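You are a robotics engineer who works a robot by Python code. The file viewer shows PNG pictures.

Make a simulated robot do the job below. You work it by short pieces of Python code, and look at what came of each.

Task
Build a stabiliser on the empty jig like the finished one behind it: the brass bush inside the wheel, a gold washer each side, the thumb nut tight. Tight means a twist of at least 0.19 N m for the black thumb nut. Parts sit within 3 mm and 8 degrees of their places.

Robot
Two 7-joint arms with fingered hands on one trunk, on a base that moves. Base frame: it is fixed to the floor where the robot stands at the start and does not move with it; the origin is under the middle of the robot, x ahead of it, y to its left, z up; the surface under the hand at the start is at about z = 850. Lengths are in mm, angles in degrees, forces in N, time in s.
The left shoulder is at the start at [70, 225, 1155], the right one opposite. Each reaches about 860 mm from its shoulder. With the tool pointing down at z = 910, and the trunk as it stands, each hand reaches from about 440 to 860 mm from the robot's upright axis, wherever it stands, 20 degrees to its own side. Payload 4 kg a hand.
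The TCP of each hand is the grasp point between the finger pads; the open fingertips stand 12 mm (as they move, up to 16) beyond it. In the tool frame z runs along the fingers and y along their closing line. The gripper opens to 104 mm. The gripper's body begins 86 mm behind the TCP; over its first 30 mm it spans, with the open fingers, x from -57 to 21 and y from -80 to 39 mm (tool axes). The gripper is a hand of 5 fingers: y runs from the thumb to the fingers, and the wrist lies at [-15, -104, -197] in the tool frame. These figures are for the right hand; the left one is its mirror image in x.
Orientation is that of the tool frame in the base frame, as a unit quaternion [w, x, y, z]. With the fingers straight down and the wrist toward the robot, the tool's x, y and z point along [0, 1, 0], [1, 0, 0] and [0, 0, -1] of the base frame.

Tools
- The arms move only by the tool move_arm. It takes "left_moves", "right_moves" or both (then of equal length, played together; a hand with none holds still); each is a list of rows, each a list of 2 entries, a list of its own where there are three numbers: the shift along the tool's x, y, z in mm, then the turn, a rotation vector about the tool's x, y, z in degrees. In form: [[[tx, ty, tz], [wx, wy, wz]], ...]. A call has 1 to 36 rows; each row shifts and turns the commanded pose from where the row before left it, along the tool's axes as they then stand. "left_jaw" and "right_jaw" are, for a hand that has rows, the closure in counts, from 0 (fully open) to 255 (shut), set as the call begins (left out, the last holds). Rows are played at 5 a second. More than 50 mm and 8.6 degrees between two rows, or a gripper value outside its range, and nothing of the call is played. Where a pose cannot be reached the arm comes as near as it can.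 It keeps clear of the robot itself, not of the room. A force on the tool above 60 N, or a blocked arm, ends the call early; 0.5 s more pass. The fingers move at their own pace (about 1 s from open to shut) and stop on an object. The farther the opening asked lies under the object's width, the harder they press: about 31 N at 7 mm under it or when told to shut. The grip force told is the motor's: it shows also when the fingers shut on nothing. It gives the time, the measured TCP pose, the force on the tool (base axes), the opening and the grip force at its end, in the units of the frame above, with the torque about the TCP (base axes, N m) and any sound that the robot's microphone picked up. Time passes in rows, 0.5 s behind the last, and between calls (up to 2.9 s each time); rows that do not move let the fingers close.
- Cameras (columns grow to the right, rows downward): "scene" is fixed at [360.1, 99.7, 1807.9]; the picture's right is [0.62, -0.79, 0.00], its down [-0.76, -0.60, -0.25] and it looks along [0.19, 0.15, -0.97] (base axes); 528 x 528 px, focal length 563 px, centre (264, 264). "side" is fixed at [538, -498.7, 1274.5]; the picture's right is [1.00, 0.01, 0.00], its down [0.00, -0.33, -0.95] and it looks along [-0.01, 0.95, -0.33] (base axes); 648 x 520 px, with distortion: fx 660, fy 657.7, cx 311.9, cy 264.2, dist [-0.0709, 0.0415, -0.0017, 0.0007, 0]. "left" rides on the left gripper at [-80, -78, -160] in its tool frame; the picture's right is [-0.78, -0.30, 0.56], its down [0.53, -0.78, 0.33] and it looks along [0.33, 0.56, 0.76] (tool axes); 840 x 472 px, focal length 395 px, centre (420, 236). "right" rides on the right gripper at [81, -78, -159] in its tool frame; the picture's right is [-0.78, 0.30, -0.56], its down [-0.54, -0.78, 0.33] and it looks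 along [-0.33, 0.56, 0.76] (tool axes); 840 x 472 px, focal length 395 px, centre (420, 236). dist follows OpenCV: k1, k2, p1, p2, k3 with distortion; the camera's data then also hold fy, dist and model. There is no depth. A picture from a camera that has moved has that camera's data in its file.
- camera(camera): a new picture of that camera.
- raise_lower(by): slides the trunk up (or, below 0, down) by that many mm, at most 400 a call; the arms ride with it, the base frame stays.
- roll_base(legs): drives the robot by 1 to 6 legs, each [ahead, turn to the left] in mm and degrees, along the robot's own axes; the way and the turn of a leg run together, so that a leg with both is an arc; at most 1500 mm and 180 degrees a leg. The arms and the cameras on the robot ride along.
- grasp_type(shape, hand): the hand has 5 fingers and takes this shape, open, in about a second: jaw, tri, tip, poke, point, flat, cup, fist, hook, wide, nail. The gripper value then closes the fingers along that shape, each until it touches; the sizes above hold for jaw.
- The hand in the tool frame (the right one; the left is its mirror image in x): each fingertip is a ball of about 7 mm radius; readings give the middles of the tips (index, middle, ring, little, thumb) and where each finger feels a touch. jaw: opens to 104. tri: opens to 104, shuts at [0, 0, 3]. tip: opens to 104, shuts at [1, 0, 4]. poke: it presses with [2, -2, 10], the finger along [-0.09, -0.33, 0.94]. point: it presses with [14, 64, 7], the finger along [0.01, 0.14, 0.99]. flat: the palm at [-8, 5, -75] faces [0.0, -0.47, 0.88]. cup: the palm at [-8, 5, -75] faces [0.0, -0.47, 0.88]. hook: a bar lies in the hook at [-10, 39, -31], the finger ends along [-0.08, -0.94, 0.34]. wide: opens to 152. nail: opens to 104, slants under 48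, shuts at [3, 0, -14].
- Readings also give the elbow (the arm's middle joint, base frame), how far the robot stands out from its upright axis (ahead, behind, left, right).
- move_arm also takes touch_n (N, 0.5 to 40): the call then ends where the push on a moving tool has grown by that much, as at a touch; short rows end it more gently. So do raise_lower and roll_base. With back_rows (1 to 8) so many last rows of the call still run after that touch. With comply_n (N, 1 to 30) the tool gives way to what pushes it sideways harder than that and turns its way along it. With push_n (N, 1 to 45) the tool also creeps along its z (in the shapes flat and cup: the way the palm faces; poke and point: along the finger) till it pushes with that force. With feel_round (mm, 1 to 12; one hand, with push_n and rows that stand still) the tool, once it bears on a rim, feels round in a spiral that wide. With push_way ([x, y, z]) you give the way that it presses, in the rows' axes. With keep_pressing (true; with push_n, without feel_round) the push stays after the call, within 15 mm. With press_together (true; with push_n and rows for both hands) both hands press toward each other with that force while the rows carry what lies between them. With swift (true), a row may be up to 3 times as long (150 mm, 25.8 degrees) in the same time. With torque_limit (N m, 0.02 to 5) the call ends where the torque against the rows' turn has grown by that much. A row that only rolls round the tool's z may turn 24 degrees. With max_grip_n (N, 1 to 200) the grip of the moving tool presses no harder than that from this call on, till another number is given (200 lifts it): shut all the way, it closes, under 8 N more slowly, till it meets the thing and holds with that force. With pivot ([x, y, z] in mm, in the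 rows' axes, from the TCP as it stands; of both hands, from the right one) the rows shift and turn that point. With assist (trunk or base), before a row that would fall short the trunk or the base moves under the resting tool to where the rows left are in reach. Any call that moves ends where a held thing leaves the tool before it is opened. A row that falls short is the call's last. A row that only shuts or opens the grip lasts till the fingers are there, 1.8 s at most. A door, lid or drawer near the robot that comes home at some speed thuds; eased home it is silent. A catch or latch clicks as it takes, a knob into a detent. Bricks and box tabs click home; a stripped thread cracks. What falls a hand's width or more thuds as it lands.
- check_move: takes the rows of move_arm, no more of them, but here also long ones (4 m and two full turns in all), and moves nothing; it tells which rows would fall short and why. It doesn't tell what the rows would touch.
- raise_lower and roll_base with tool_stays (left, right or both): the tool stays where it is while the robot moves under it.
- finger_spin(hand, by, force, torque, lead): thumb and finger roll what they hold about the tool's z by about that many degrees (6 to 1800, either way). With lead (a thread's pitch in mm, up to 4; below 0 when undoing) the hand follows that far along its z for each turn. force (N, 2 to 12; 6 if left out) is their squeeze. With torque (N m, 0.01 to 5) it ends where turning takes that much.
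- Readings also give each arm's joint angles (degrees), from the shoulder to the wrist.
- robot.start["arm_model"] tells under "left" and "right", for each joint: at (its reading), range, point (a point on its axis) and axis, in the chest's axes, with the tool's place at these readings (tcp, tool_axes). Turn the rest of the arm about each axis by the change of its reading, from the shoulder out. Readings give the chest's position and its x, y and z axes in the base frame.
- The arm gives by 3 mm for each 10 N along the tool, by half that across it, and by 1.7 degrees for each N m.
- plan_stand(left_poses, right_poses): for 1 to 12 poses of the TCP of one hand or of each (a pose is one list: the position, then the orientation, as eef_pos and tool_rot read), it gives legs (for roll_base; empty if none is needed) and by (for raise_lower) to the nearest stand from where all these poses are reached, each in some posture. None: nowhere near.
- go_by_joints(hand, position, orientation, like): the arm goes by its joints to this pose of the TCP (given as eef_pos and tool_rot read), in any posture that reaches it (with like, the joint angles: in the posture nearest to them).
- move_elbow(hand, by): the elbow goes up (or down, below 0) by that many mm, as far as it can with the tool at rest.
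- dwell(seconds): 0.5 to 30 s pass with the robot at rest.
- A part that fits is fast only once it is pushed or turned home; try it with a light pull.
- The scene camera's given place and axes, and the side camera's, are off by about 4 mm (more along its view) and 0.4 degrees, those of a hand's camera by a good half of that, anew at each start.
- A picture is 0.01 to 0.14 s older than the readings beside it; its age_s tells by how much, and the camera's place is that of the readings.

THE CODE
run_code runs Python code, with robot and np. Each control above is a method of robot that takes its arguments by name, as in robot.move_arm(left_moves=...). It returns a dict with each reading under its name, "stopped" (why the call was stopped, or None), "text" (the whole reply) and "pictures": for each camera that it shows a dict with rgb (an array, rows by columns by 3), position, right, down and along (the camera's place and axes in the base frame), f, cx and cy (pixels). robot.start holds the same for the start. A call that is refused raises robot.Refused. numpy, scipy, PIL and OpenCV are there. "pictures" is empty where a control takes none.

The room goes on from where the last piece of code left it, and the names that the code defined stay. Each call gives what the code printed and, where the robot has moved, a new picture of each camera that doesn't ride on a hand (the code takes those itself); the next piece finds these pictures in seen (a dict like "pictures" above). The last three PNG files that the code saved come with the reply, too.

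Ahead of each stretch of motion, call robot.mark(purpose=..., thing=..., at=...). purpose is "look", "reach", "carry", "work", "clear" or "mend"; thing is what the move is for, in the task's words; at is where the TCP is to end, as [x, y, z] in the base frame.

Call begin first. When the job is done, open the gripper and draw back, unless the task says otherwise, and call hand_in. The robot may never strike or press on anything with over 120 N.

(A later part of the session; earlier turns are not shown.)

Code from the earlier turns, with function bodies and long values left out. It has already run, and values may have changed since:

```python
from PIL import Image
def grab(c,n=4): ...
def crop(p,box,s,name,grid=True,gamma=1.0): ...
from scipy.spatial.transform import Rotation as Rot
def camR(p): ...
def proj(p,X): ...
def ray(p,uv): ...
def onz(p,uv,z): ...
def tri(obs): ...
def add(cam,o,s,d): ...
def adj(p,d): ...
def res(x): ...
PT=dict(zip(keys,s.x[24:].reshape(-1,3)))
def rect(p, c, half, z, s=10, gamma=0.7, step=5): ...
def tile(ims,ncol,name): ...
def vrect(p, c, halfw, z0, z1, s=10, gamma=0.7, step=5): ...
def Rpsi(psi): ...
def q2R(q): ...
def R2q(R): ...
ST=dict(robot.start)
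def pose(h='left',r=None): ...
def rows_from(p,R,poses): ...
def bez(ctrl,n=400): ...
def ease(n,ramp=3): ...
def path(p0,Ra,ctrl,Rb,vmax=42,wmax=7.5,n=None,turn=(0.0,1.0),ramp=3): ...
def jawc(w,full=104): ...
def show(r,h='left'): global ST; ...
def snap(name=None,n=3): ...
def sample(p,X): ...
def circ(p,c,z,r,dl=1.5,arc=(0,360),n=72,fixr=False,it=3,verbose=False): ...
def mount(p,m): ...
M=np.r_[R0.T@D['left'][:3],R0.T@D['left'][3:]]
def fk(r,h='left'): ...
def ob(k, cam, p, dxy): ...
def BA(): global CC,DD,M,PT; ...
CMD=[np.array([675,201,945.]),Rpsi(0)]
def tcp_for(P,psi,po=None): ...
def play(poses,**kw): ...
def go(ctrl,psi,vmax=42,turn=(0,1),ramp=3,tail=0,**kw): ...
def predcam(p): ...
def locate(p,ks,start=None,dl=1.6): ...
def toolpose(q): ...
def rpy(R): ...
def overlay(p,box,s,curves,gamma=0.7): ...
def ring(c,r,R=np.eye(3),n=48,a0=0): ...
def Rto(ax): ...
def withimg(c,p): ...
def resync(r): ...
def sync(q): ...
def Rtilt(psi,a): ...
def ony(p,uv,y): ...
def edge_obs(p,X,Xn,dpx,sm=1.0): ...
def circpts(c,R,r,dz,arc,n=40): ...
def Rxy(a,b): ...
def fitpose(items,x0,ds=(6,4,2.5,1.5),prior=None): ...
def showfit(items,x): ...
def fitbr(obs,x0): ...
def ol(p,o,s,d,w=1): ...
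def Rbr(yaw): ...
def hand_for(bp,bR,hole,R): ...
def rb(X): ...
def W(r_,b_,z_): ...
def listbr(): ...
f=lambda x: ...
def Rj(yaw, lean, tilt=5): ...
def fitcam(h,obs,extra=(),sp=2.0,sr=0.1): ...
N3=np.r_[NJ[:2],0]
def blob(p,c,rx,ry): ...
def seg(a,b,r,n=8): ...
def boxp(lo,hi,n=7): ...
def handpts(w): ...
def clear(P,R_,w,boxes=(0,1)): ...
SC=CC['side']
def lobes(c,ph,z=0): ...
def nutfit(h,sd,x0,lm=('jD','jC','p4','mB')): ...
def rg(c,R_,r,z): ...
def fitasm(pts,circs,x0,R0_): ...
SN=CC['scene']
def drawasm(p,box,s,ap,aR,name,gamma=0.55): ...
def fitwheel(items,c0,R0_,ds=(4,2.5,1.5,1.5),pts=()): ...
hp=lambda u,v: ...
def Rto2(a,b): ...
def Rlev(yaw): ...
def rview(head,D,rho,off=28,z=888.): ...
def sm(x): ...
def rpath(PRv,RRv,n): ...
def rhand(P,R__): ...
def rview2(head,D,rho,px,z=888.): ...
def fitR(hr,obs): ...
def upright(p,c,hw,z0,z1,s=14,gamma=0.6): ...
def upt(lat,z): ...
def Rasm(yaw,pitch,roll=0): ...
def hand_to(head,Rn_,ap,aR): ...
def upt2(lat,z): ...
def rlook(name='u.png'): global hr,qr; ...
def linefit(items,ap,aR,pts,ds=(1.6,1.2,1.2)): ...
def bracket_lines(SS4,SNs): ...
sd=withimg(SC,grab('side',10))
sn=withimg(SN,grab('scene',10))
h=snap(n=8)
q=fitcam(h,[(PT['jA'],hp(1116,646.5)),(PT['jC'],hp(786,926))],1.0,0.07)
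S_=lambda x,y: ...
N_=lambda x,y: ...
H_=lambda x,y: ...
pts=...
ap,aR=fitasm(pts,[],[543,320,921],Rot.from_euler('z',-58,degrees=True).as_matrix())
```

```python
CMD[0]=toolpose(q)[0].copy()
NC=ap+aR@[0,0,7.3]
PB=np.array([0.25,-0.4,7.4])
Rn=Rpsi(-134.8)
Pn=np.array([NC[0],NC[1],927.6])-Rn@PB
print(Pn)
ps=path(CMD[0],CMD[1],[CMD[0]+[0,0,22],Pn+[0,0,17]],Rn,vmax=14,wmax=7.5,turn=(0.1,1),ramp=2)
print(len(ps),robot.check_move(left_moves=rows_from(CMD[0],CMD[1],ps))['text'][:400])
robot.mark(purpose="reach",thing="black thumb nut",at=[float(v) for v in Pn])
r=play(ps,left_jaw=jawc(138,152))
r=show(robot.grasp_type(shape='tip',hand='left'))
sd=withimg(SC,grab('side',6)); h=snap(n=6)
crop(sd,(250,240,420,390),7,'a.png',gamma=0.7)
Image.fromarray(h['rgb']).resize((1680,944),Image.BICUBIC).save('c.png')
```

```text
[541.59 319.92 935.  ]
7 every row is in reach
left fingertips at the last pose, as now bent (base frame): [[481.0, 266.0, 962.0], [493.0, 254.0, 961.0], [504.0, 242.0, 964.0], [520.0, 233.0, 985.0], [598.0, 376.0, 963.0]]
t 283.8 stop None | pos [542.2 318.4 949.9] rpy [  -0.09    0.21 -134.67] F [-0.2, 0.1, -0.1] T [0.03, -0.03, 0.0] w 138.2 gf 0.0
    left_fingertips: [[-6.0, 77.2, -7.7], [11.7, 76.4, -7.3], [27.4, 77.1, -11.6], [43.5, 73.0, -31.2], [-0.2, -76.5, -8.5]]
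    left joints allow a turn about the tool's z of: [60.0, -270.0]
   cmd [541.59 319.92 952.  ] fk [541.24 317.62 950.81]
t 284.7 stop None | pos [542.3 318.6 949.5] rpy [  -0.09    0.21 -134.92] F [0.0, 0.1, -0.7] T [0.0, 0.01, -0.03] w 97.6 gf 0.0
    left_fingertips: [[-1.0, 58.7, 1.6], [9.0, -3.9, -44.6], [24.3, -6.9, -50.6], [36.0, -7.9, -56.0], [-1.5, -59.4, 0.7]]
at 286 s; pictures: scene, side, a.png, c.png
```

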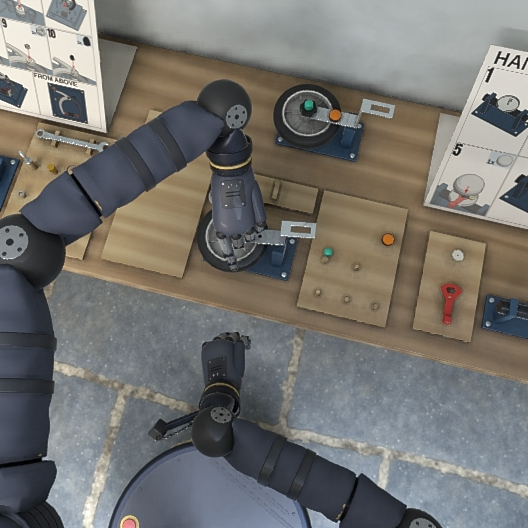

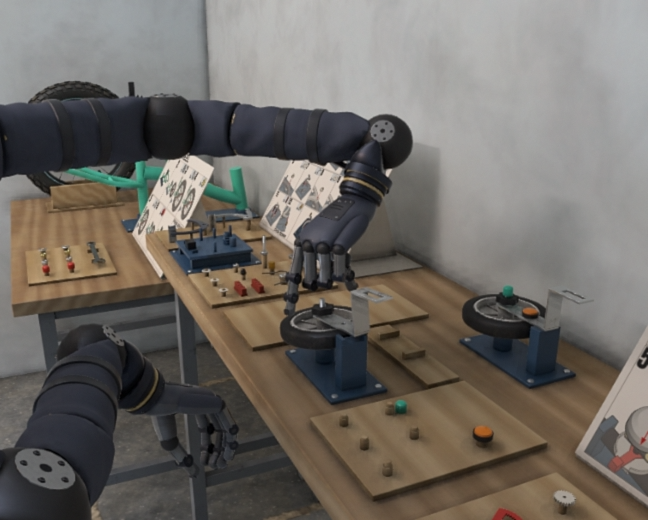

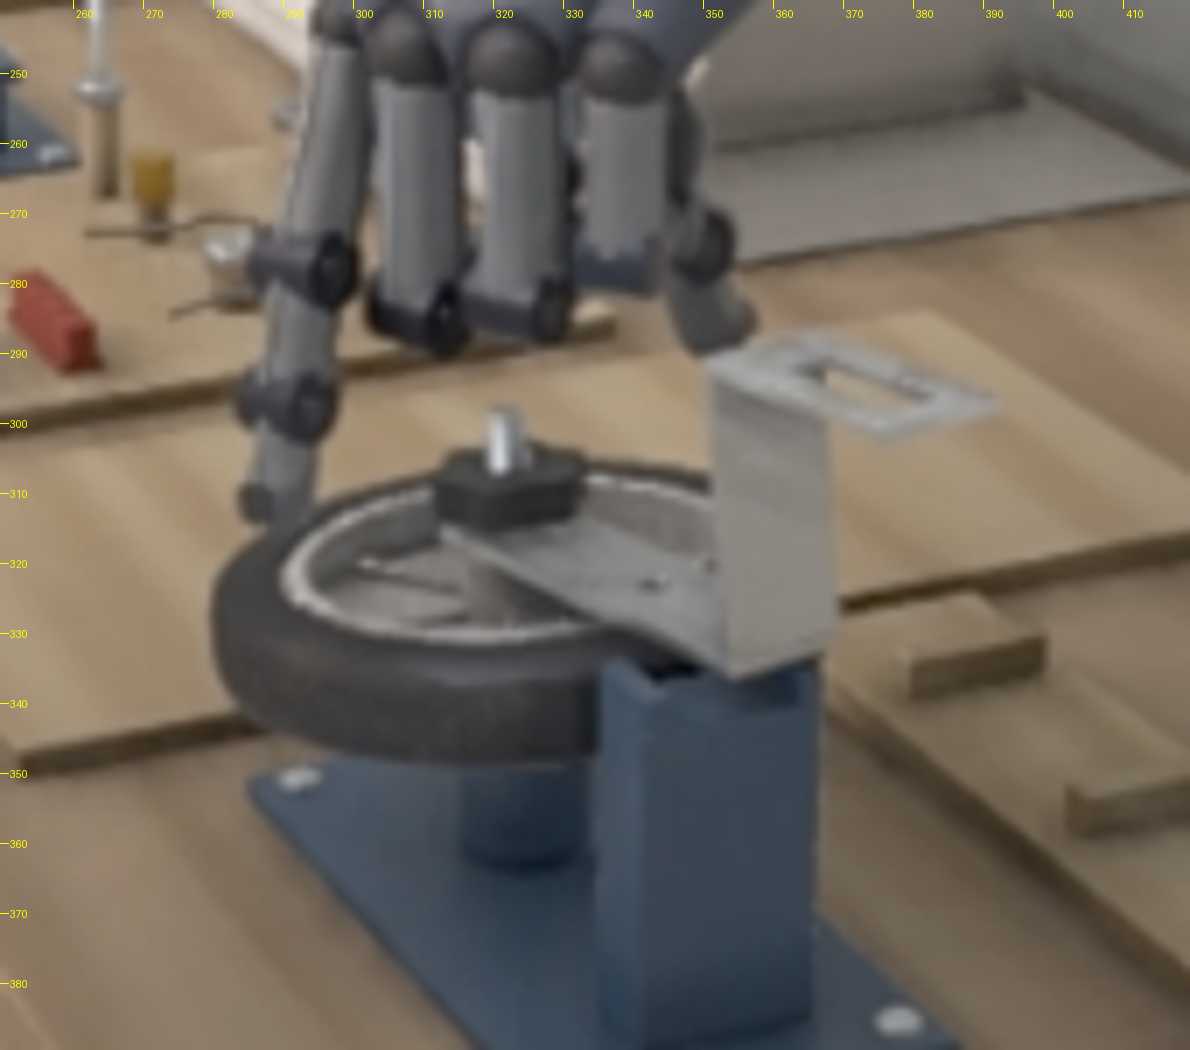

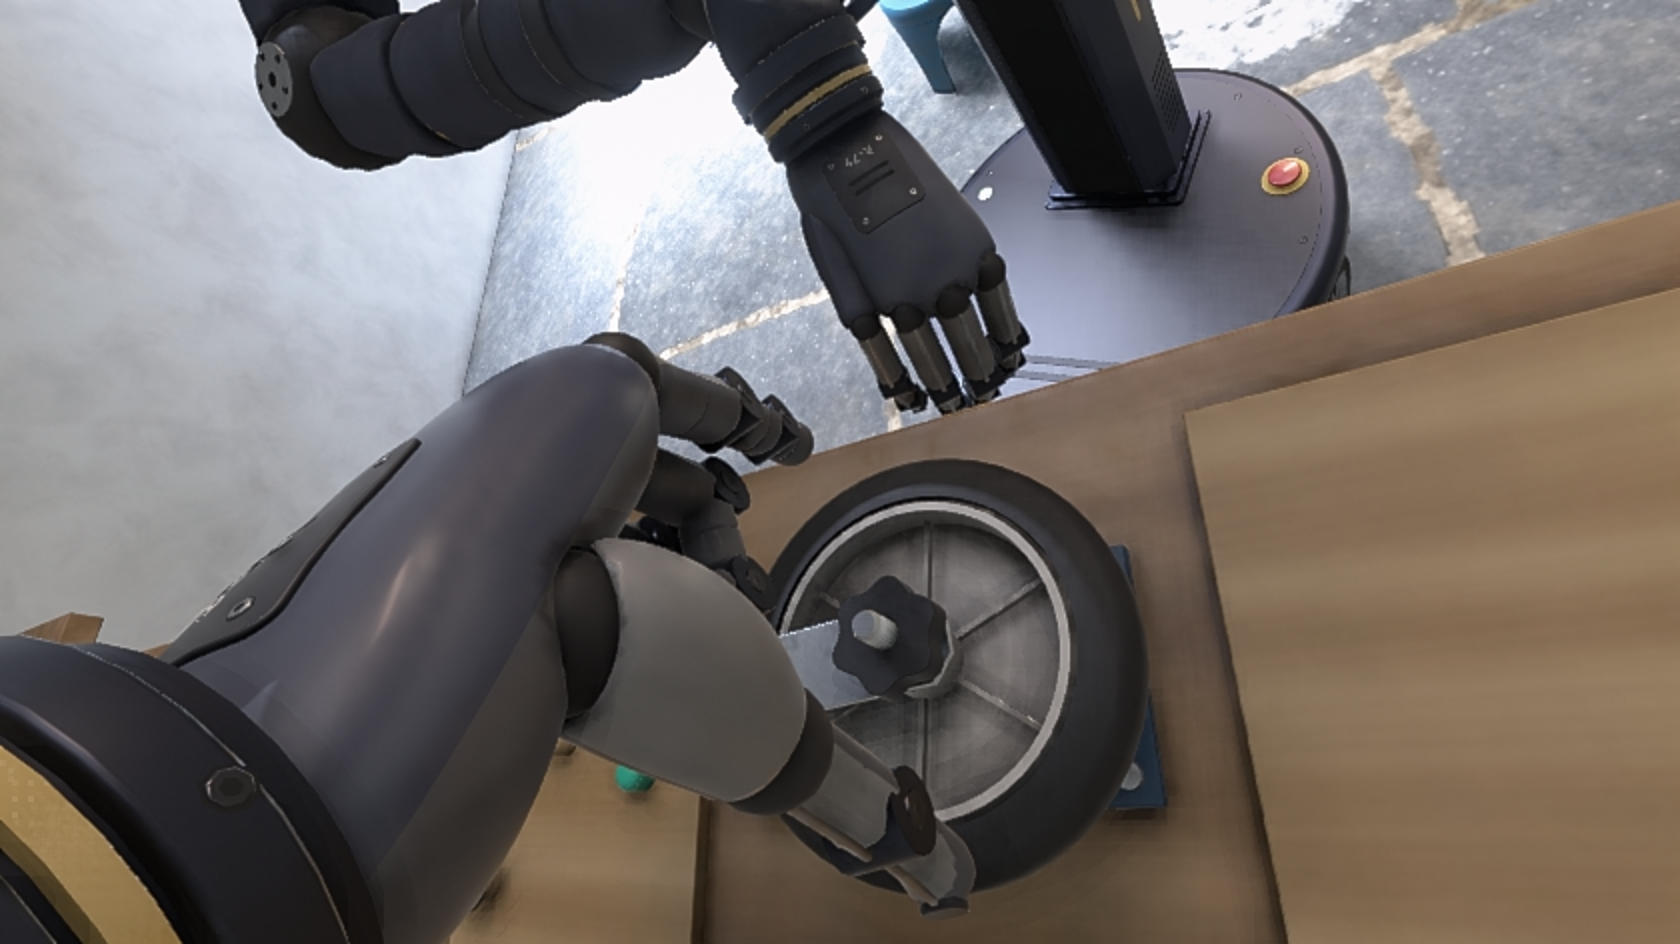

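```python
q0=mount(h,M)
print('bolt top',proj(q0,ap+aR@[0,0,22.1])*2,'jA',proj(q0,PT['jA'])*2)
q=fitcam(h,[(PT['jA'],hp(1130,775)),(ap+aR@[0,0,22.1],hp(867.5,624))],1.0,0.07)
print('tool',toolpose(q)[0],rpy(toolpose(q)[1]),'cmd',CMD[0])
overlay(q,(400,270,500,370),10,[(lobes(ap+aR@[0,0,11.3],15.2),'cyan'),(ap+aR@[0,0,22.1],'red')],gamma=0.55).save('a.png')
```

```text
bolt top [860.97 620.49] jA [1128.51  772.41]
d [-0.01 -0.01  0.01 -0.16  0.09 -0.04] res [ 0.3  0.  -2.4 -0.7]
tool [541.38 318.37 950.15] [  -0.11    0.11 -134.83] cmd [541.59 319.92 952.  ]
at 286 s; pictures: a.png
```

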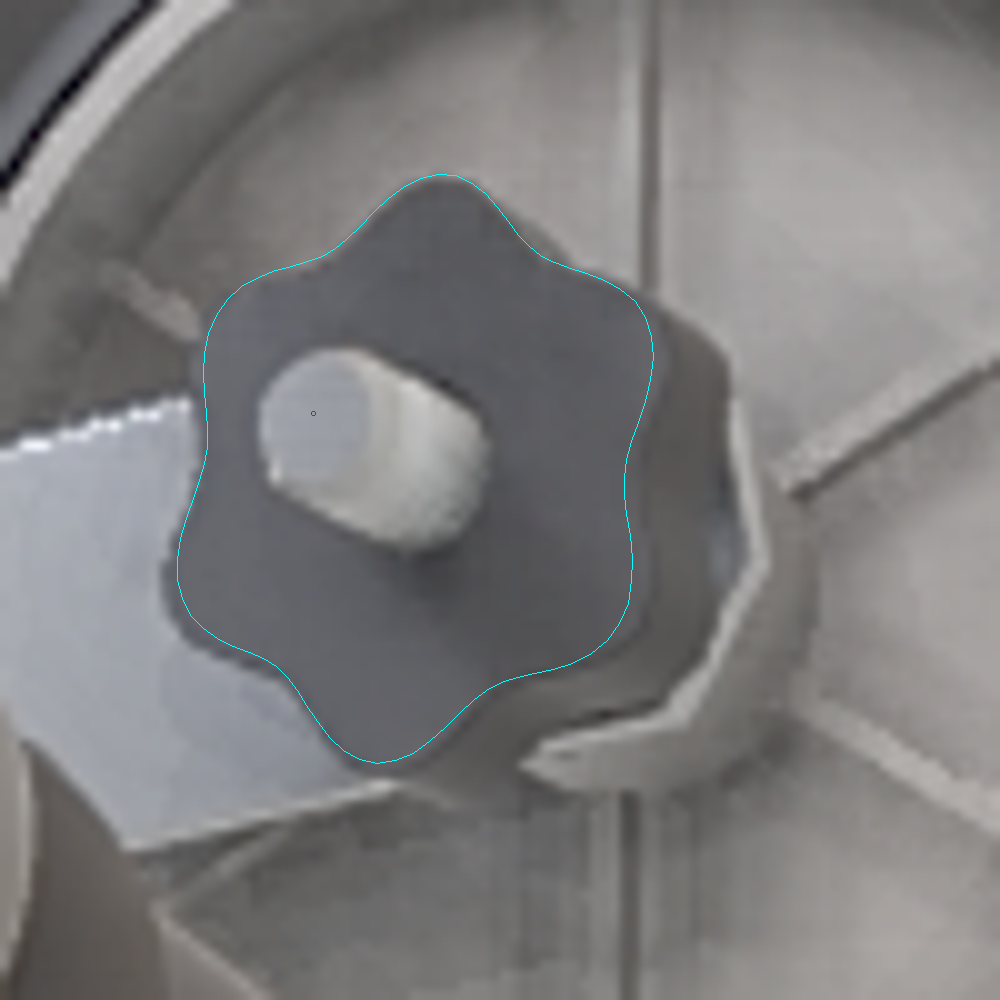

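```python
CMD[0]=np.array([541.5,319.0,950.9])
ps=path(CMD[0],CMD[1],[Pn+[0,0,0.3]],Rn,n=4,ramp=2)
r=play(ps+[ps[-1]],left_jaw=jawc(36))
sd=withimg(SC,grab('side',10)); h=snap(n=6)
FT=np.array(r['left_fingertips'])+[0,0.5,3.7]
bi,bt=CMD[0]+CMD[1]@FT[0],CMD[0]+CMD[1]@FT[4]
def ballc(p,c,r_=7):
    d=c-p['position']; d/=np.linalg.norm(d); a=np.cross(d,[0,0,1]); a/=np.linalg.norm(a); b=np.cross(d,a)
    t=np.radians(np.arange(0,361,6)); return c+r_*(np.outer(np.cos(t),a)+np.outer(np.sin(t),b))
q=mount(h,M)
def nutcurves(p,c=None,ph=15.2):
    return [(lobes(ap+aR@[0,0,11.3],ph),'cyan'),(ballc(p,bi),'red'),(ballc(p,bt),'yellow')]
overlay(sd,(290,275,360,330),18,nutcurves(sd),gamma=0.6).save('a.png')
overlay(q,(360,240,500,390),7,nutcurves(q),gamma=0.55).save('b.png')
print(bi,bt,toolpose(q)[0])
```

```text
t 289.2 stop None | pos [541.1 320.2 934.6] rpy [  -0.09    0.21 -134.92] F [-0.4, -0.3, 0.0] T [0.01, 0.03, 0.01] w 36.4 gf 0.1
    left_fingertips: [[-0.9, 18.5, 3.2], [8.8, -3.8, -47.8], [25.5, -6.5, -56.2], [35.5, -8.4, -62.6], [-0.7, -25.9, 2.3]]
    left_touch: [[-0.9, 12.9, 3.1], -, -, -, [-0.4, -19.3, 2.5]]
    left joints allow a turn about the tool's z of: [60.0, -270.0]
   cmd [541.59 319.92 935.3 ] fk [542.   318.12 935.27]
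[527.56 307.07 928.4 ] [558.99 338.43 929.3 ] [541.95 320.15 935.59]
at 289 s; pictures: scene, side, a.png, b.png
```

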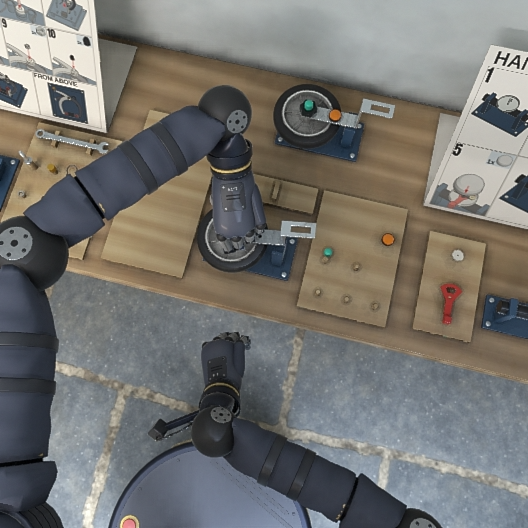

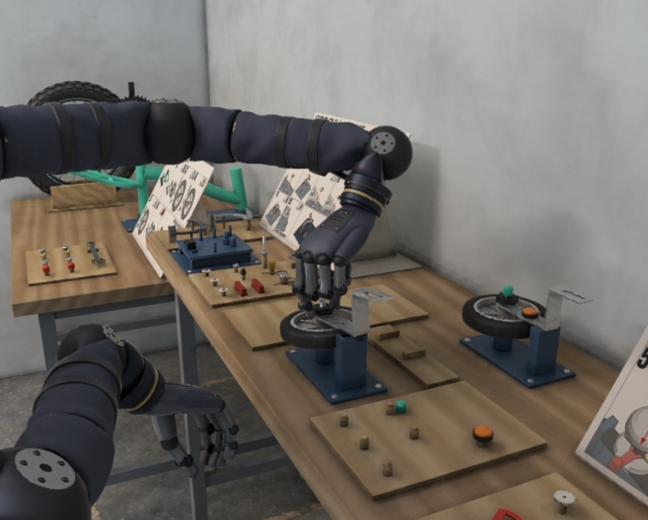

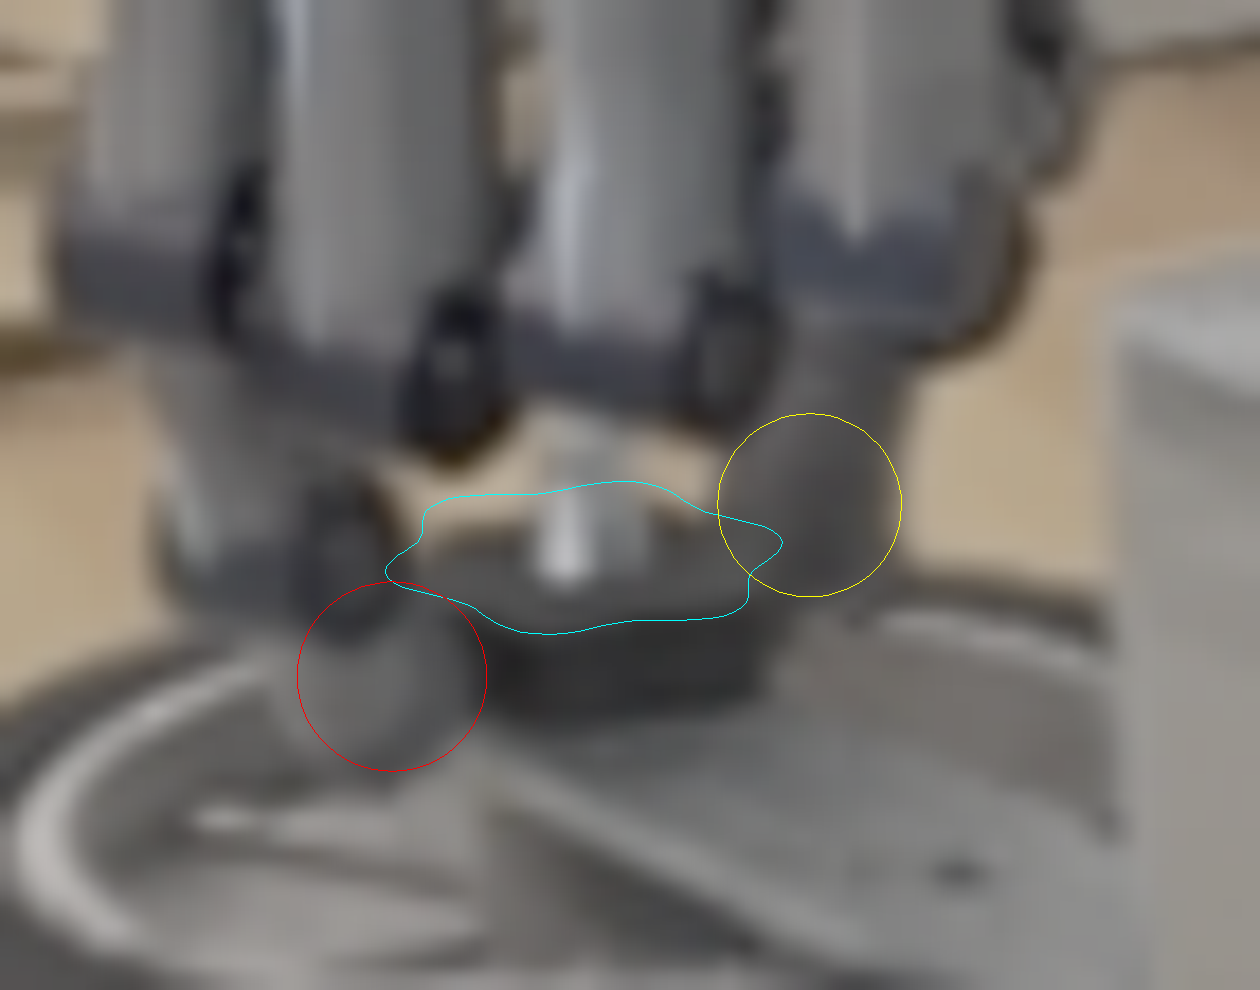

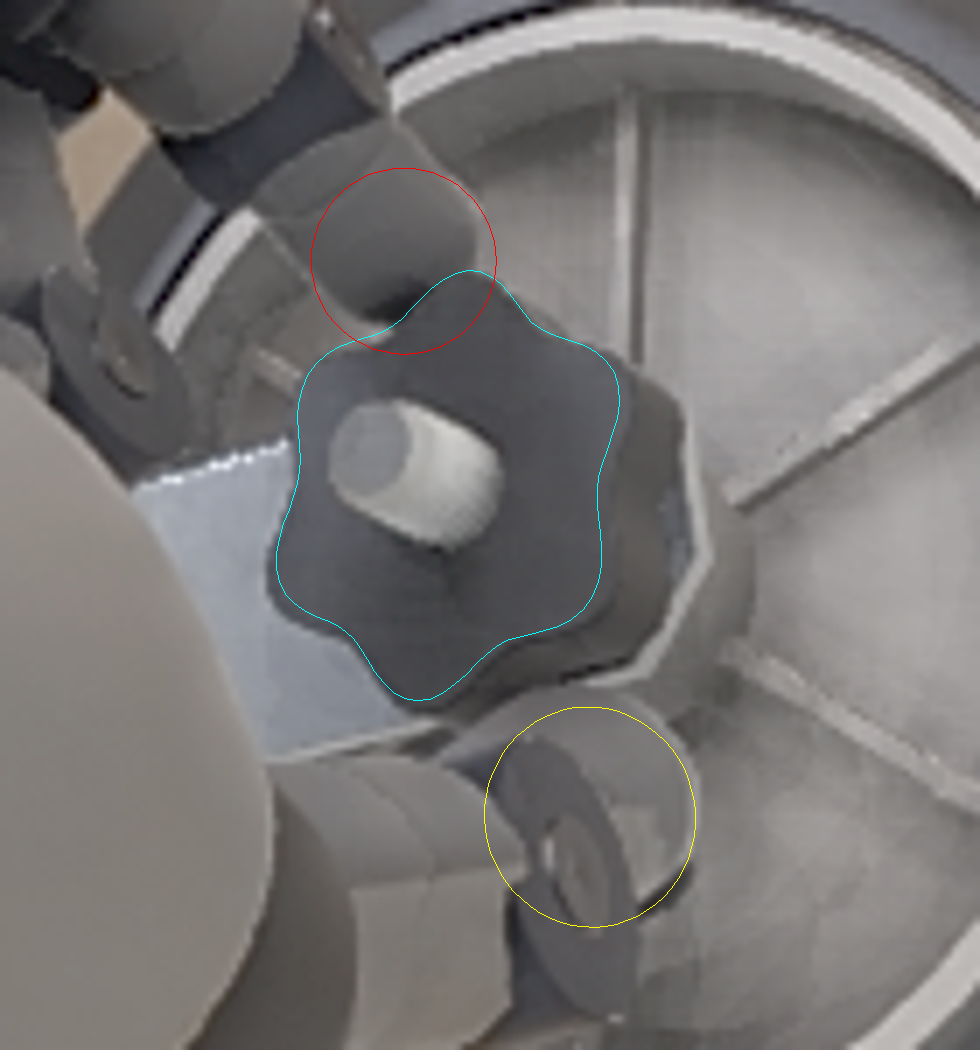

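```python
P1=CMD[0]+CMD[1]@[0.5,0,1.1]
r=play([(P1,Rn)]*4,left_jaw=255,max_grip_n=7.5)
sd=withimg(SC,grab('side',10)); h=snap(n=6)
def showgrip():
    global bi,bt,q
    FT=np.array(ST['left_fingertips'])+[0,0.5,3.7]
    bi,bt=CMD[0]+CMD[1]@FT[0],CMD[0]+CMD[1]@FT[4]
    q=mount(h,M)
    overlay(sd,(290,275,400,350),12,[(ballc(sd,bi),'red'),(ballc(sd,bt),'yellow')],gamma=0.6).save('a.png')
    overlay(q,(360,240,500,390),7,[(ballc(q,bi),'red'),(ballc(q,bt),'yellow')],gamma=0.55).save('b.png')
    print(bi,bt,toolpose(q)[0])
showgrip(); rlook('c.png')
```

```text
t 290.8 stop None | pos [542.1 320.  934.2] rpy [  -0.09    0.21 -134.92] F [0.6, -0.1, 1.1] T [0.05, 0.01, 0.01] w 28.3 gf 7.7
    left_mean force: [-0.02, 0.09, 0.89]
    left_fingertips: [[-1.2, 20.8, 3.5], [8.7, -3.5, -52.9], [25.2, -6.9, -59.9], [35.4, -7.5, -66.5], [0.4, -21.1, 2.4]]
    left_touch: [[0.4, 17.4, 4.3], -, -, -, [-0.9, -14.6, 2.6]]
    left joints allow a turn about the tool's z of: [60.0, -270.0]
   cmd [541.94 319.56 934.2 ] fk [542.46 319.66 934.3 ]
[526.08 305.3  927.  ] [556.74 333.9  928.1 ] [542.39 320.22 933.67]
socket -13.1 14.15 mid 0.52 top 886.15
at 291 s; pictures: scene, side, a.png, b.png, c.png
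```

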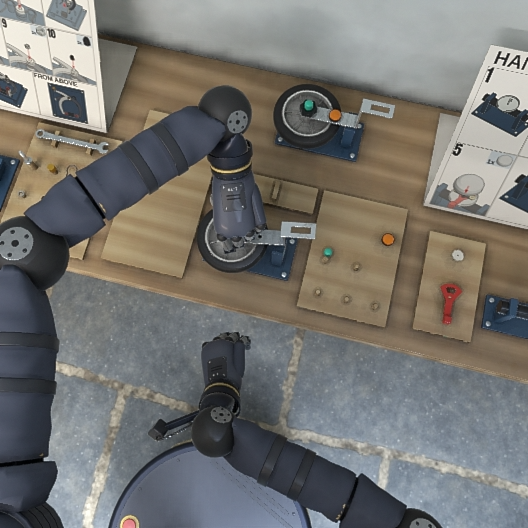

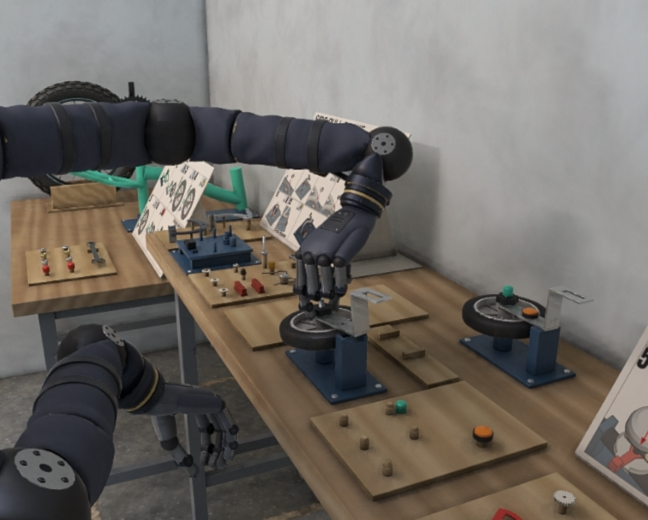

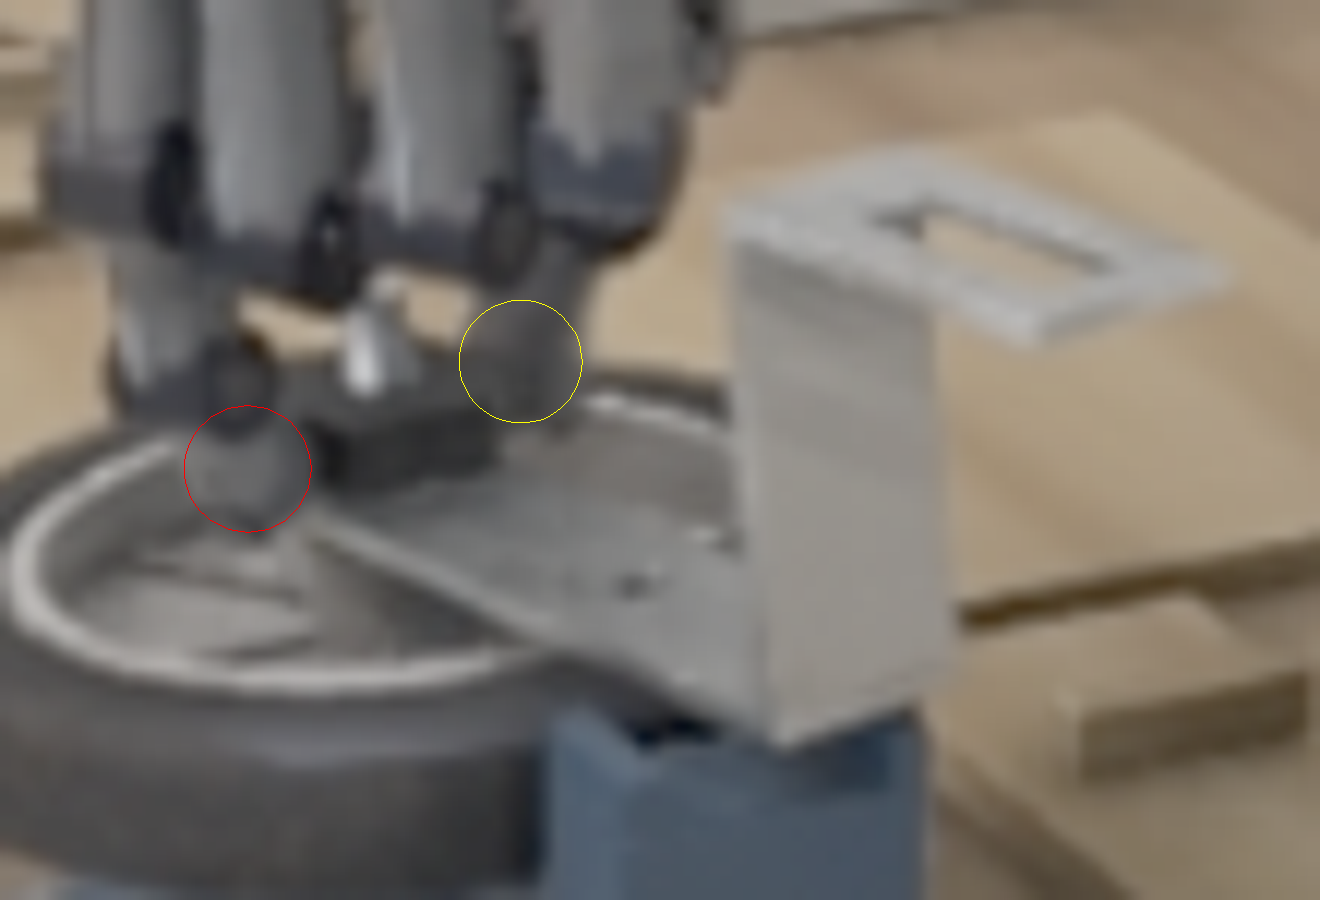

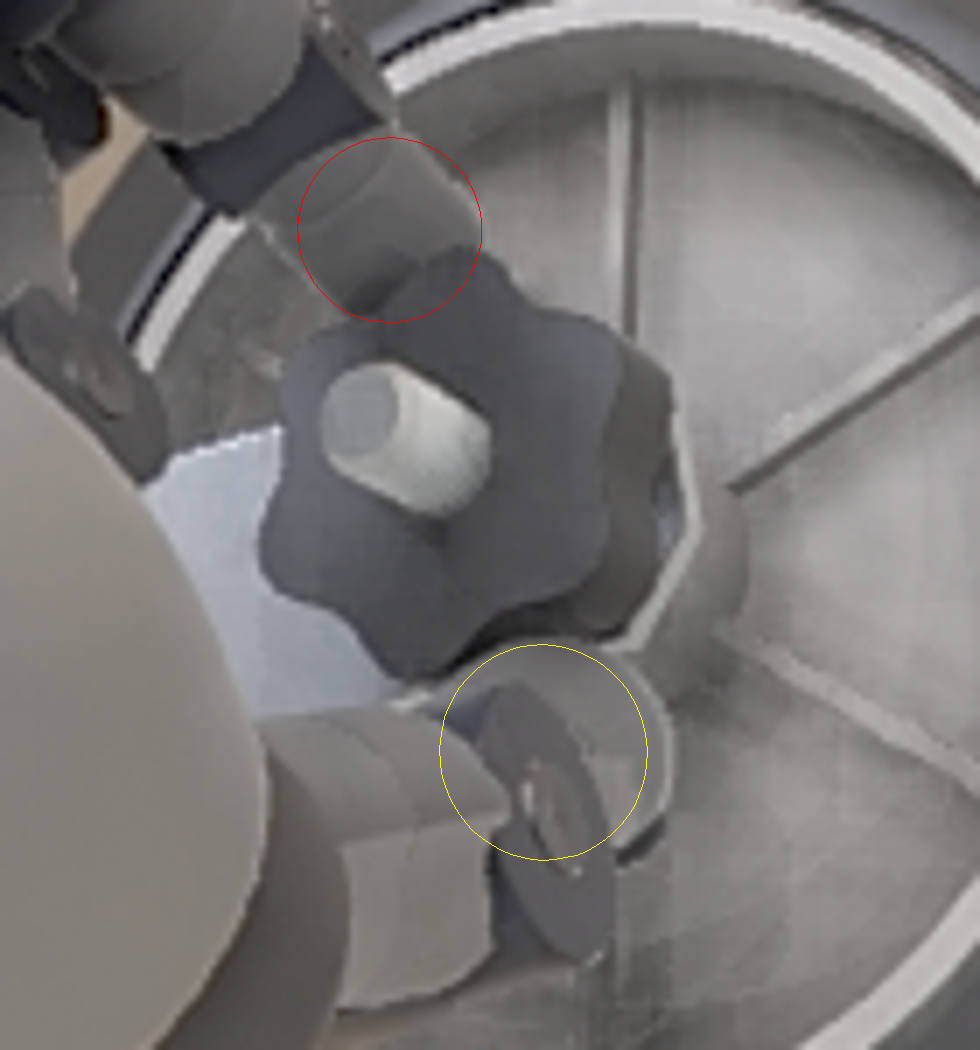

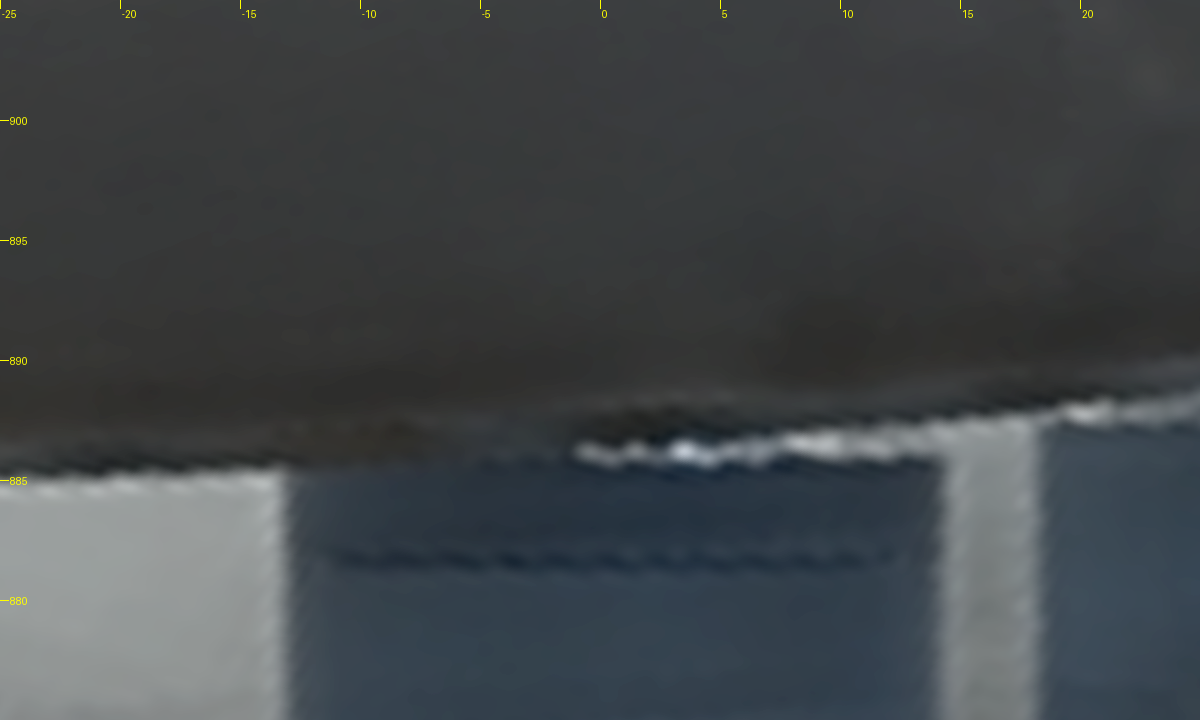

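```python
sd=withimg(SC,grab('side',10)); sn=withimg(SN,grab('scene',10))
crop(sd,(300,280,400,345),14,'a.png',gamma=0.7)
crop(sn,(240,210,330,280),14,'b.png',gamma=0.8)
```

```text
at 291 s; pictures: a.png, b.png
```

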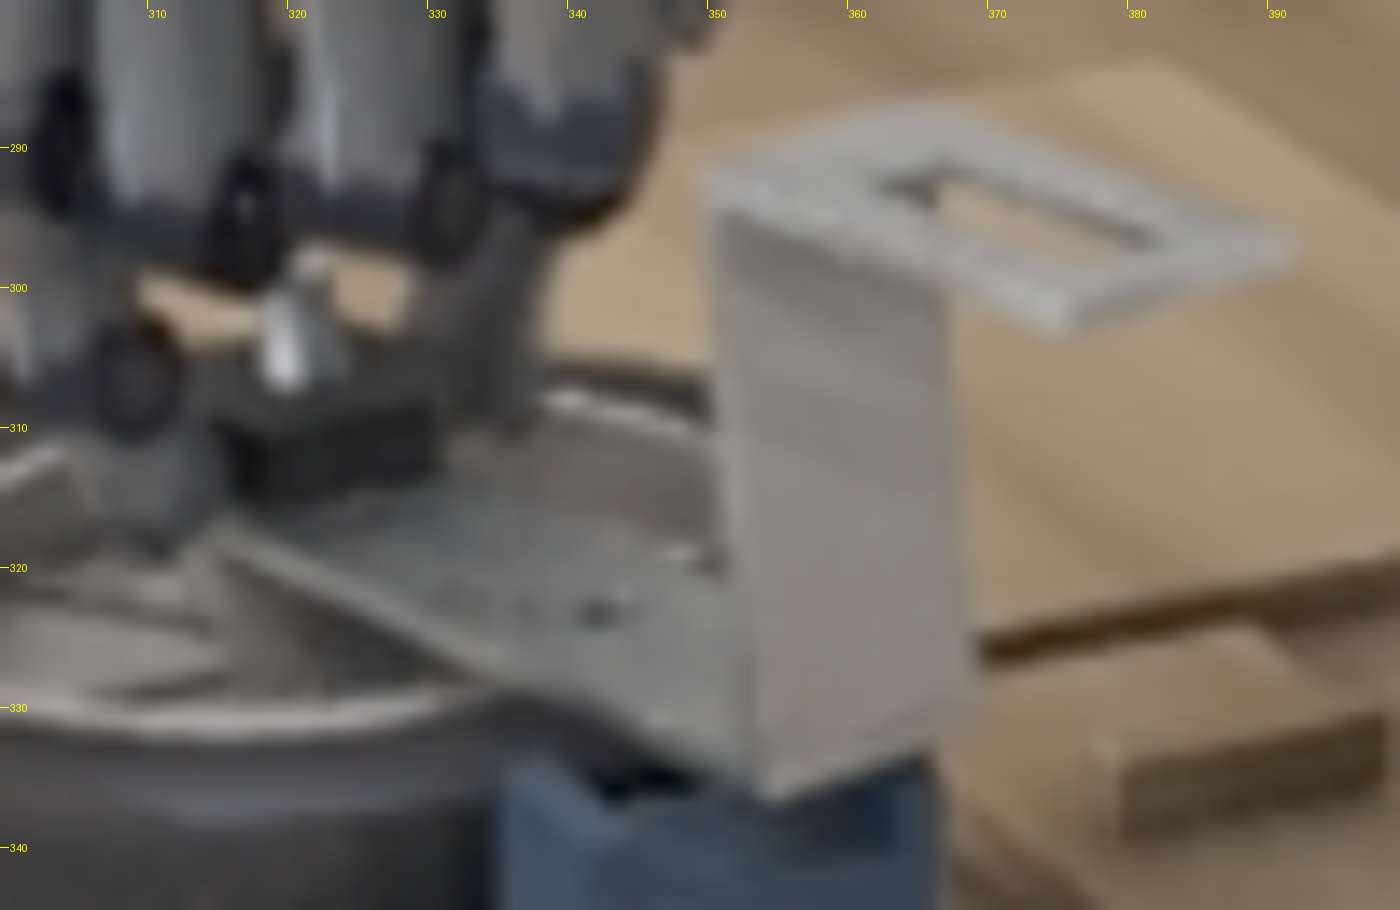

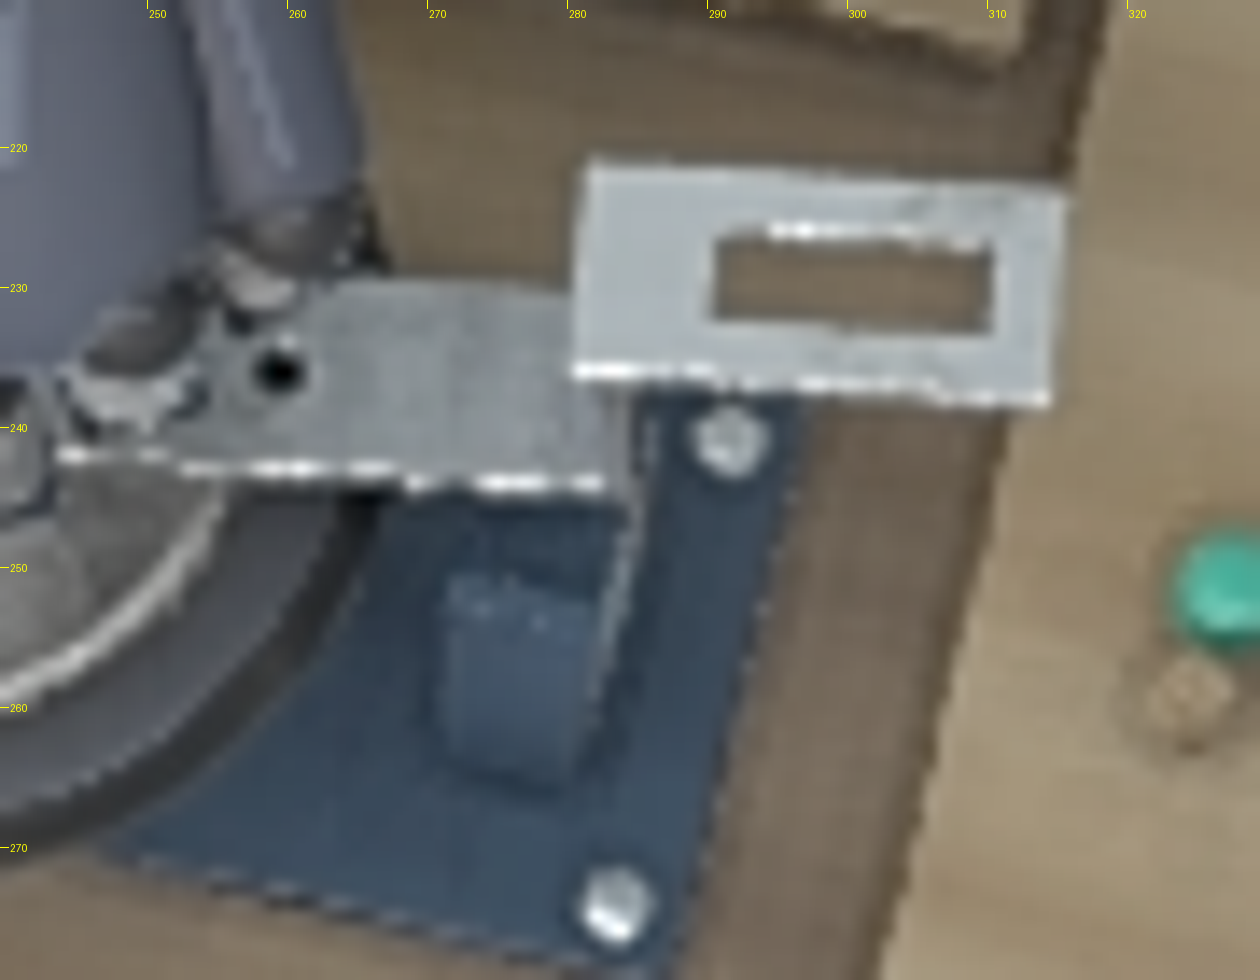

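```python
Pa=CMD[0].copy()
ps=[]
for i,(f,a) in enumerate([(0.5,0),(1,1),(1,3),(1,5.5),(1,8),(1,10)]):
    ps.append((Pa+f*(2.2*N3-np.array([0,0,1.0])),Rpsi(-134.8-a)))
robot.mark(purpose="work",thing="black thumb nut",at=[float(v) for v in ps[-1][0]])
r=play(ps+[ps[-1]]*2,left_jaw=255,max_grip_n=14,torque_limit=0.15)
sd=withimg(SC,grab('side',10)); sn=withimg(SN,grab('scene',10)); h=snap(n=6)
crop(sd,(300,280,400,345),14,'a.png',gamma=0.7)
crop(sn,(240,210,330,280),14,'b.png',gamma=0.8)
crop(h,(360,240,500,390),7,'c.png',gamma=0.55)
```

```text
t 292.5 stop None | pos [543.4 319.6 932.9] rpy [   0.21   -0.15 -144.51] F [-0.6, -0.2, 3.1] T [0.02, 0.0, 0.03] w 26.5 gf 14.0
    left_mean force: [0.09, -0.14, 1.85]
    left_fingertips: [[0.8, 21.0, 4.3], [8.7, -1.5, -58.7], [25.4, -3.8, -66.7], [36.6, -4.2, -70.6], [-2.0, -19.6, 2.5]]
    left_touch: [[0.9, 17.6, 4.2], -, -, -, [-1.9, -13.7, 2.8]]
    left joints allow a turn about the tool's z of: [50.0, -280.0]
   cmd [543.95 320.48 933.2 ] fk [543.79 319.85 933.51]
at 293 s; pictures: scene, side, a.png, b.png, c.png
```

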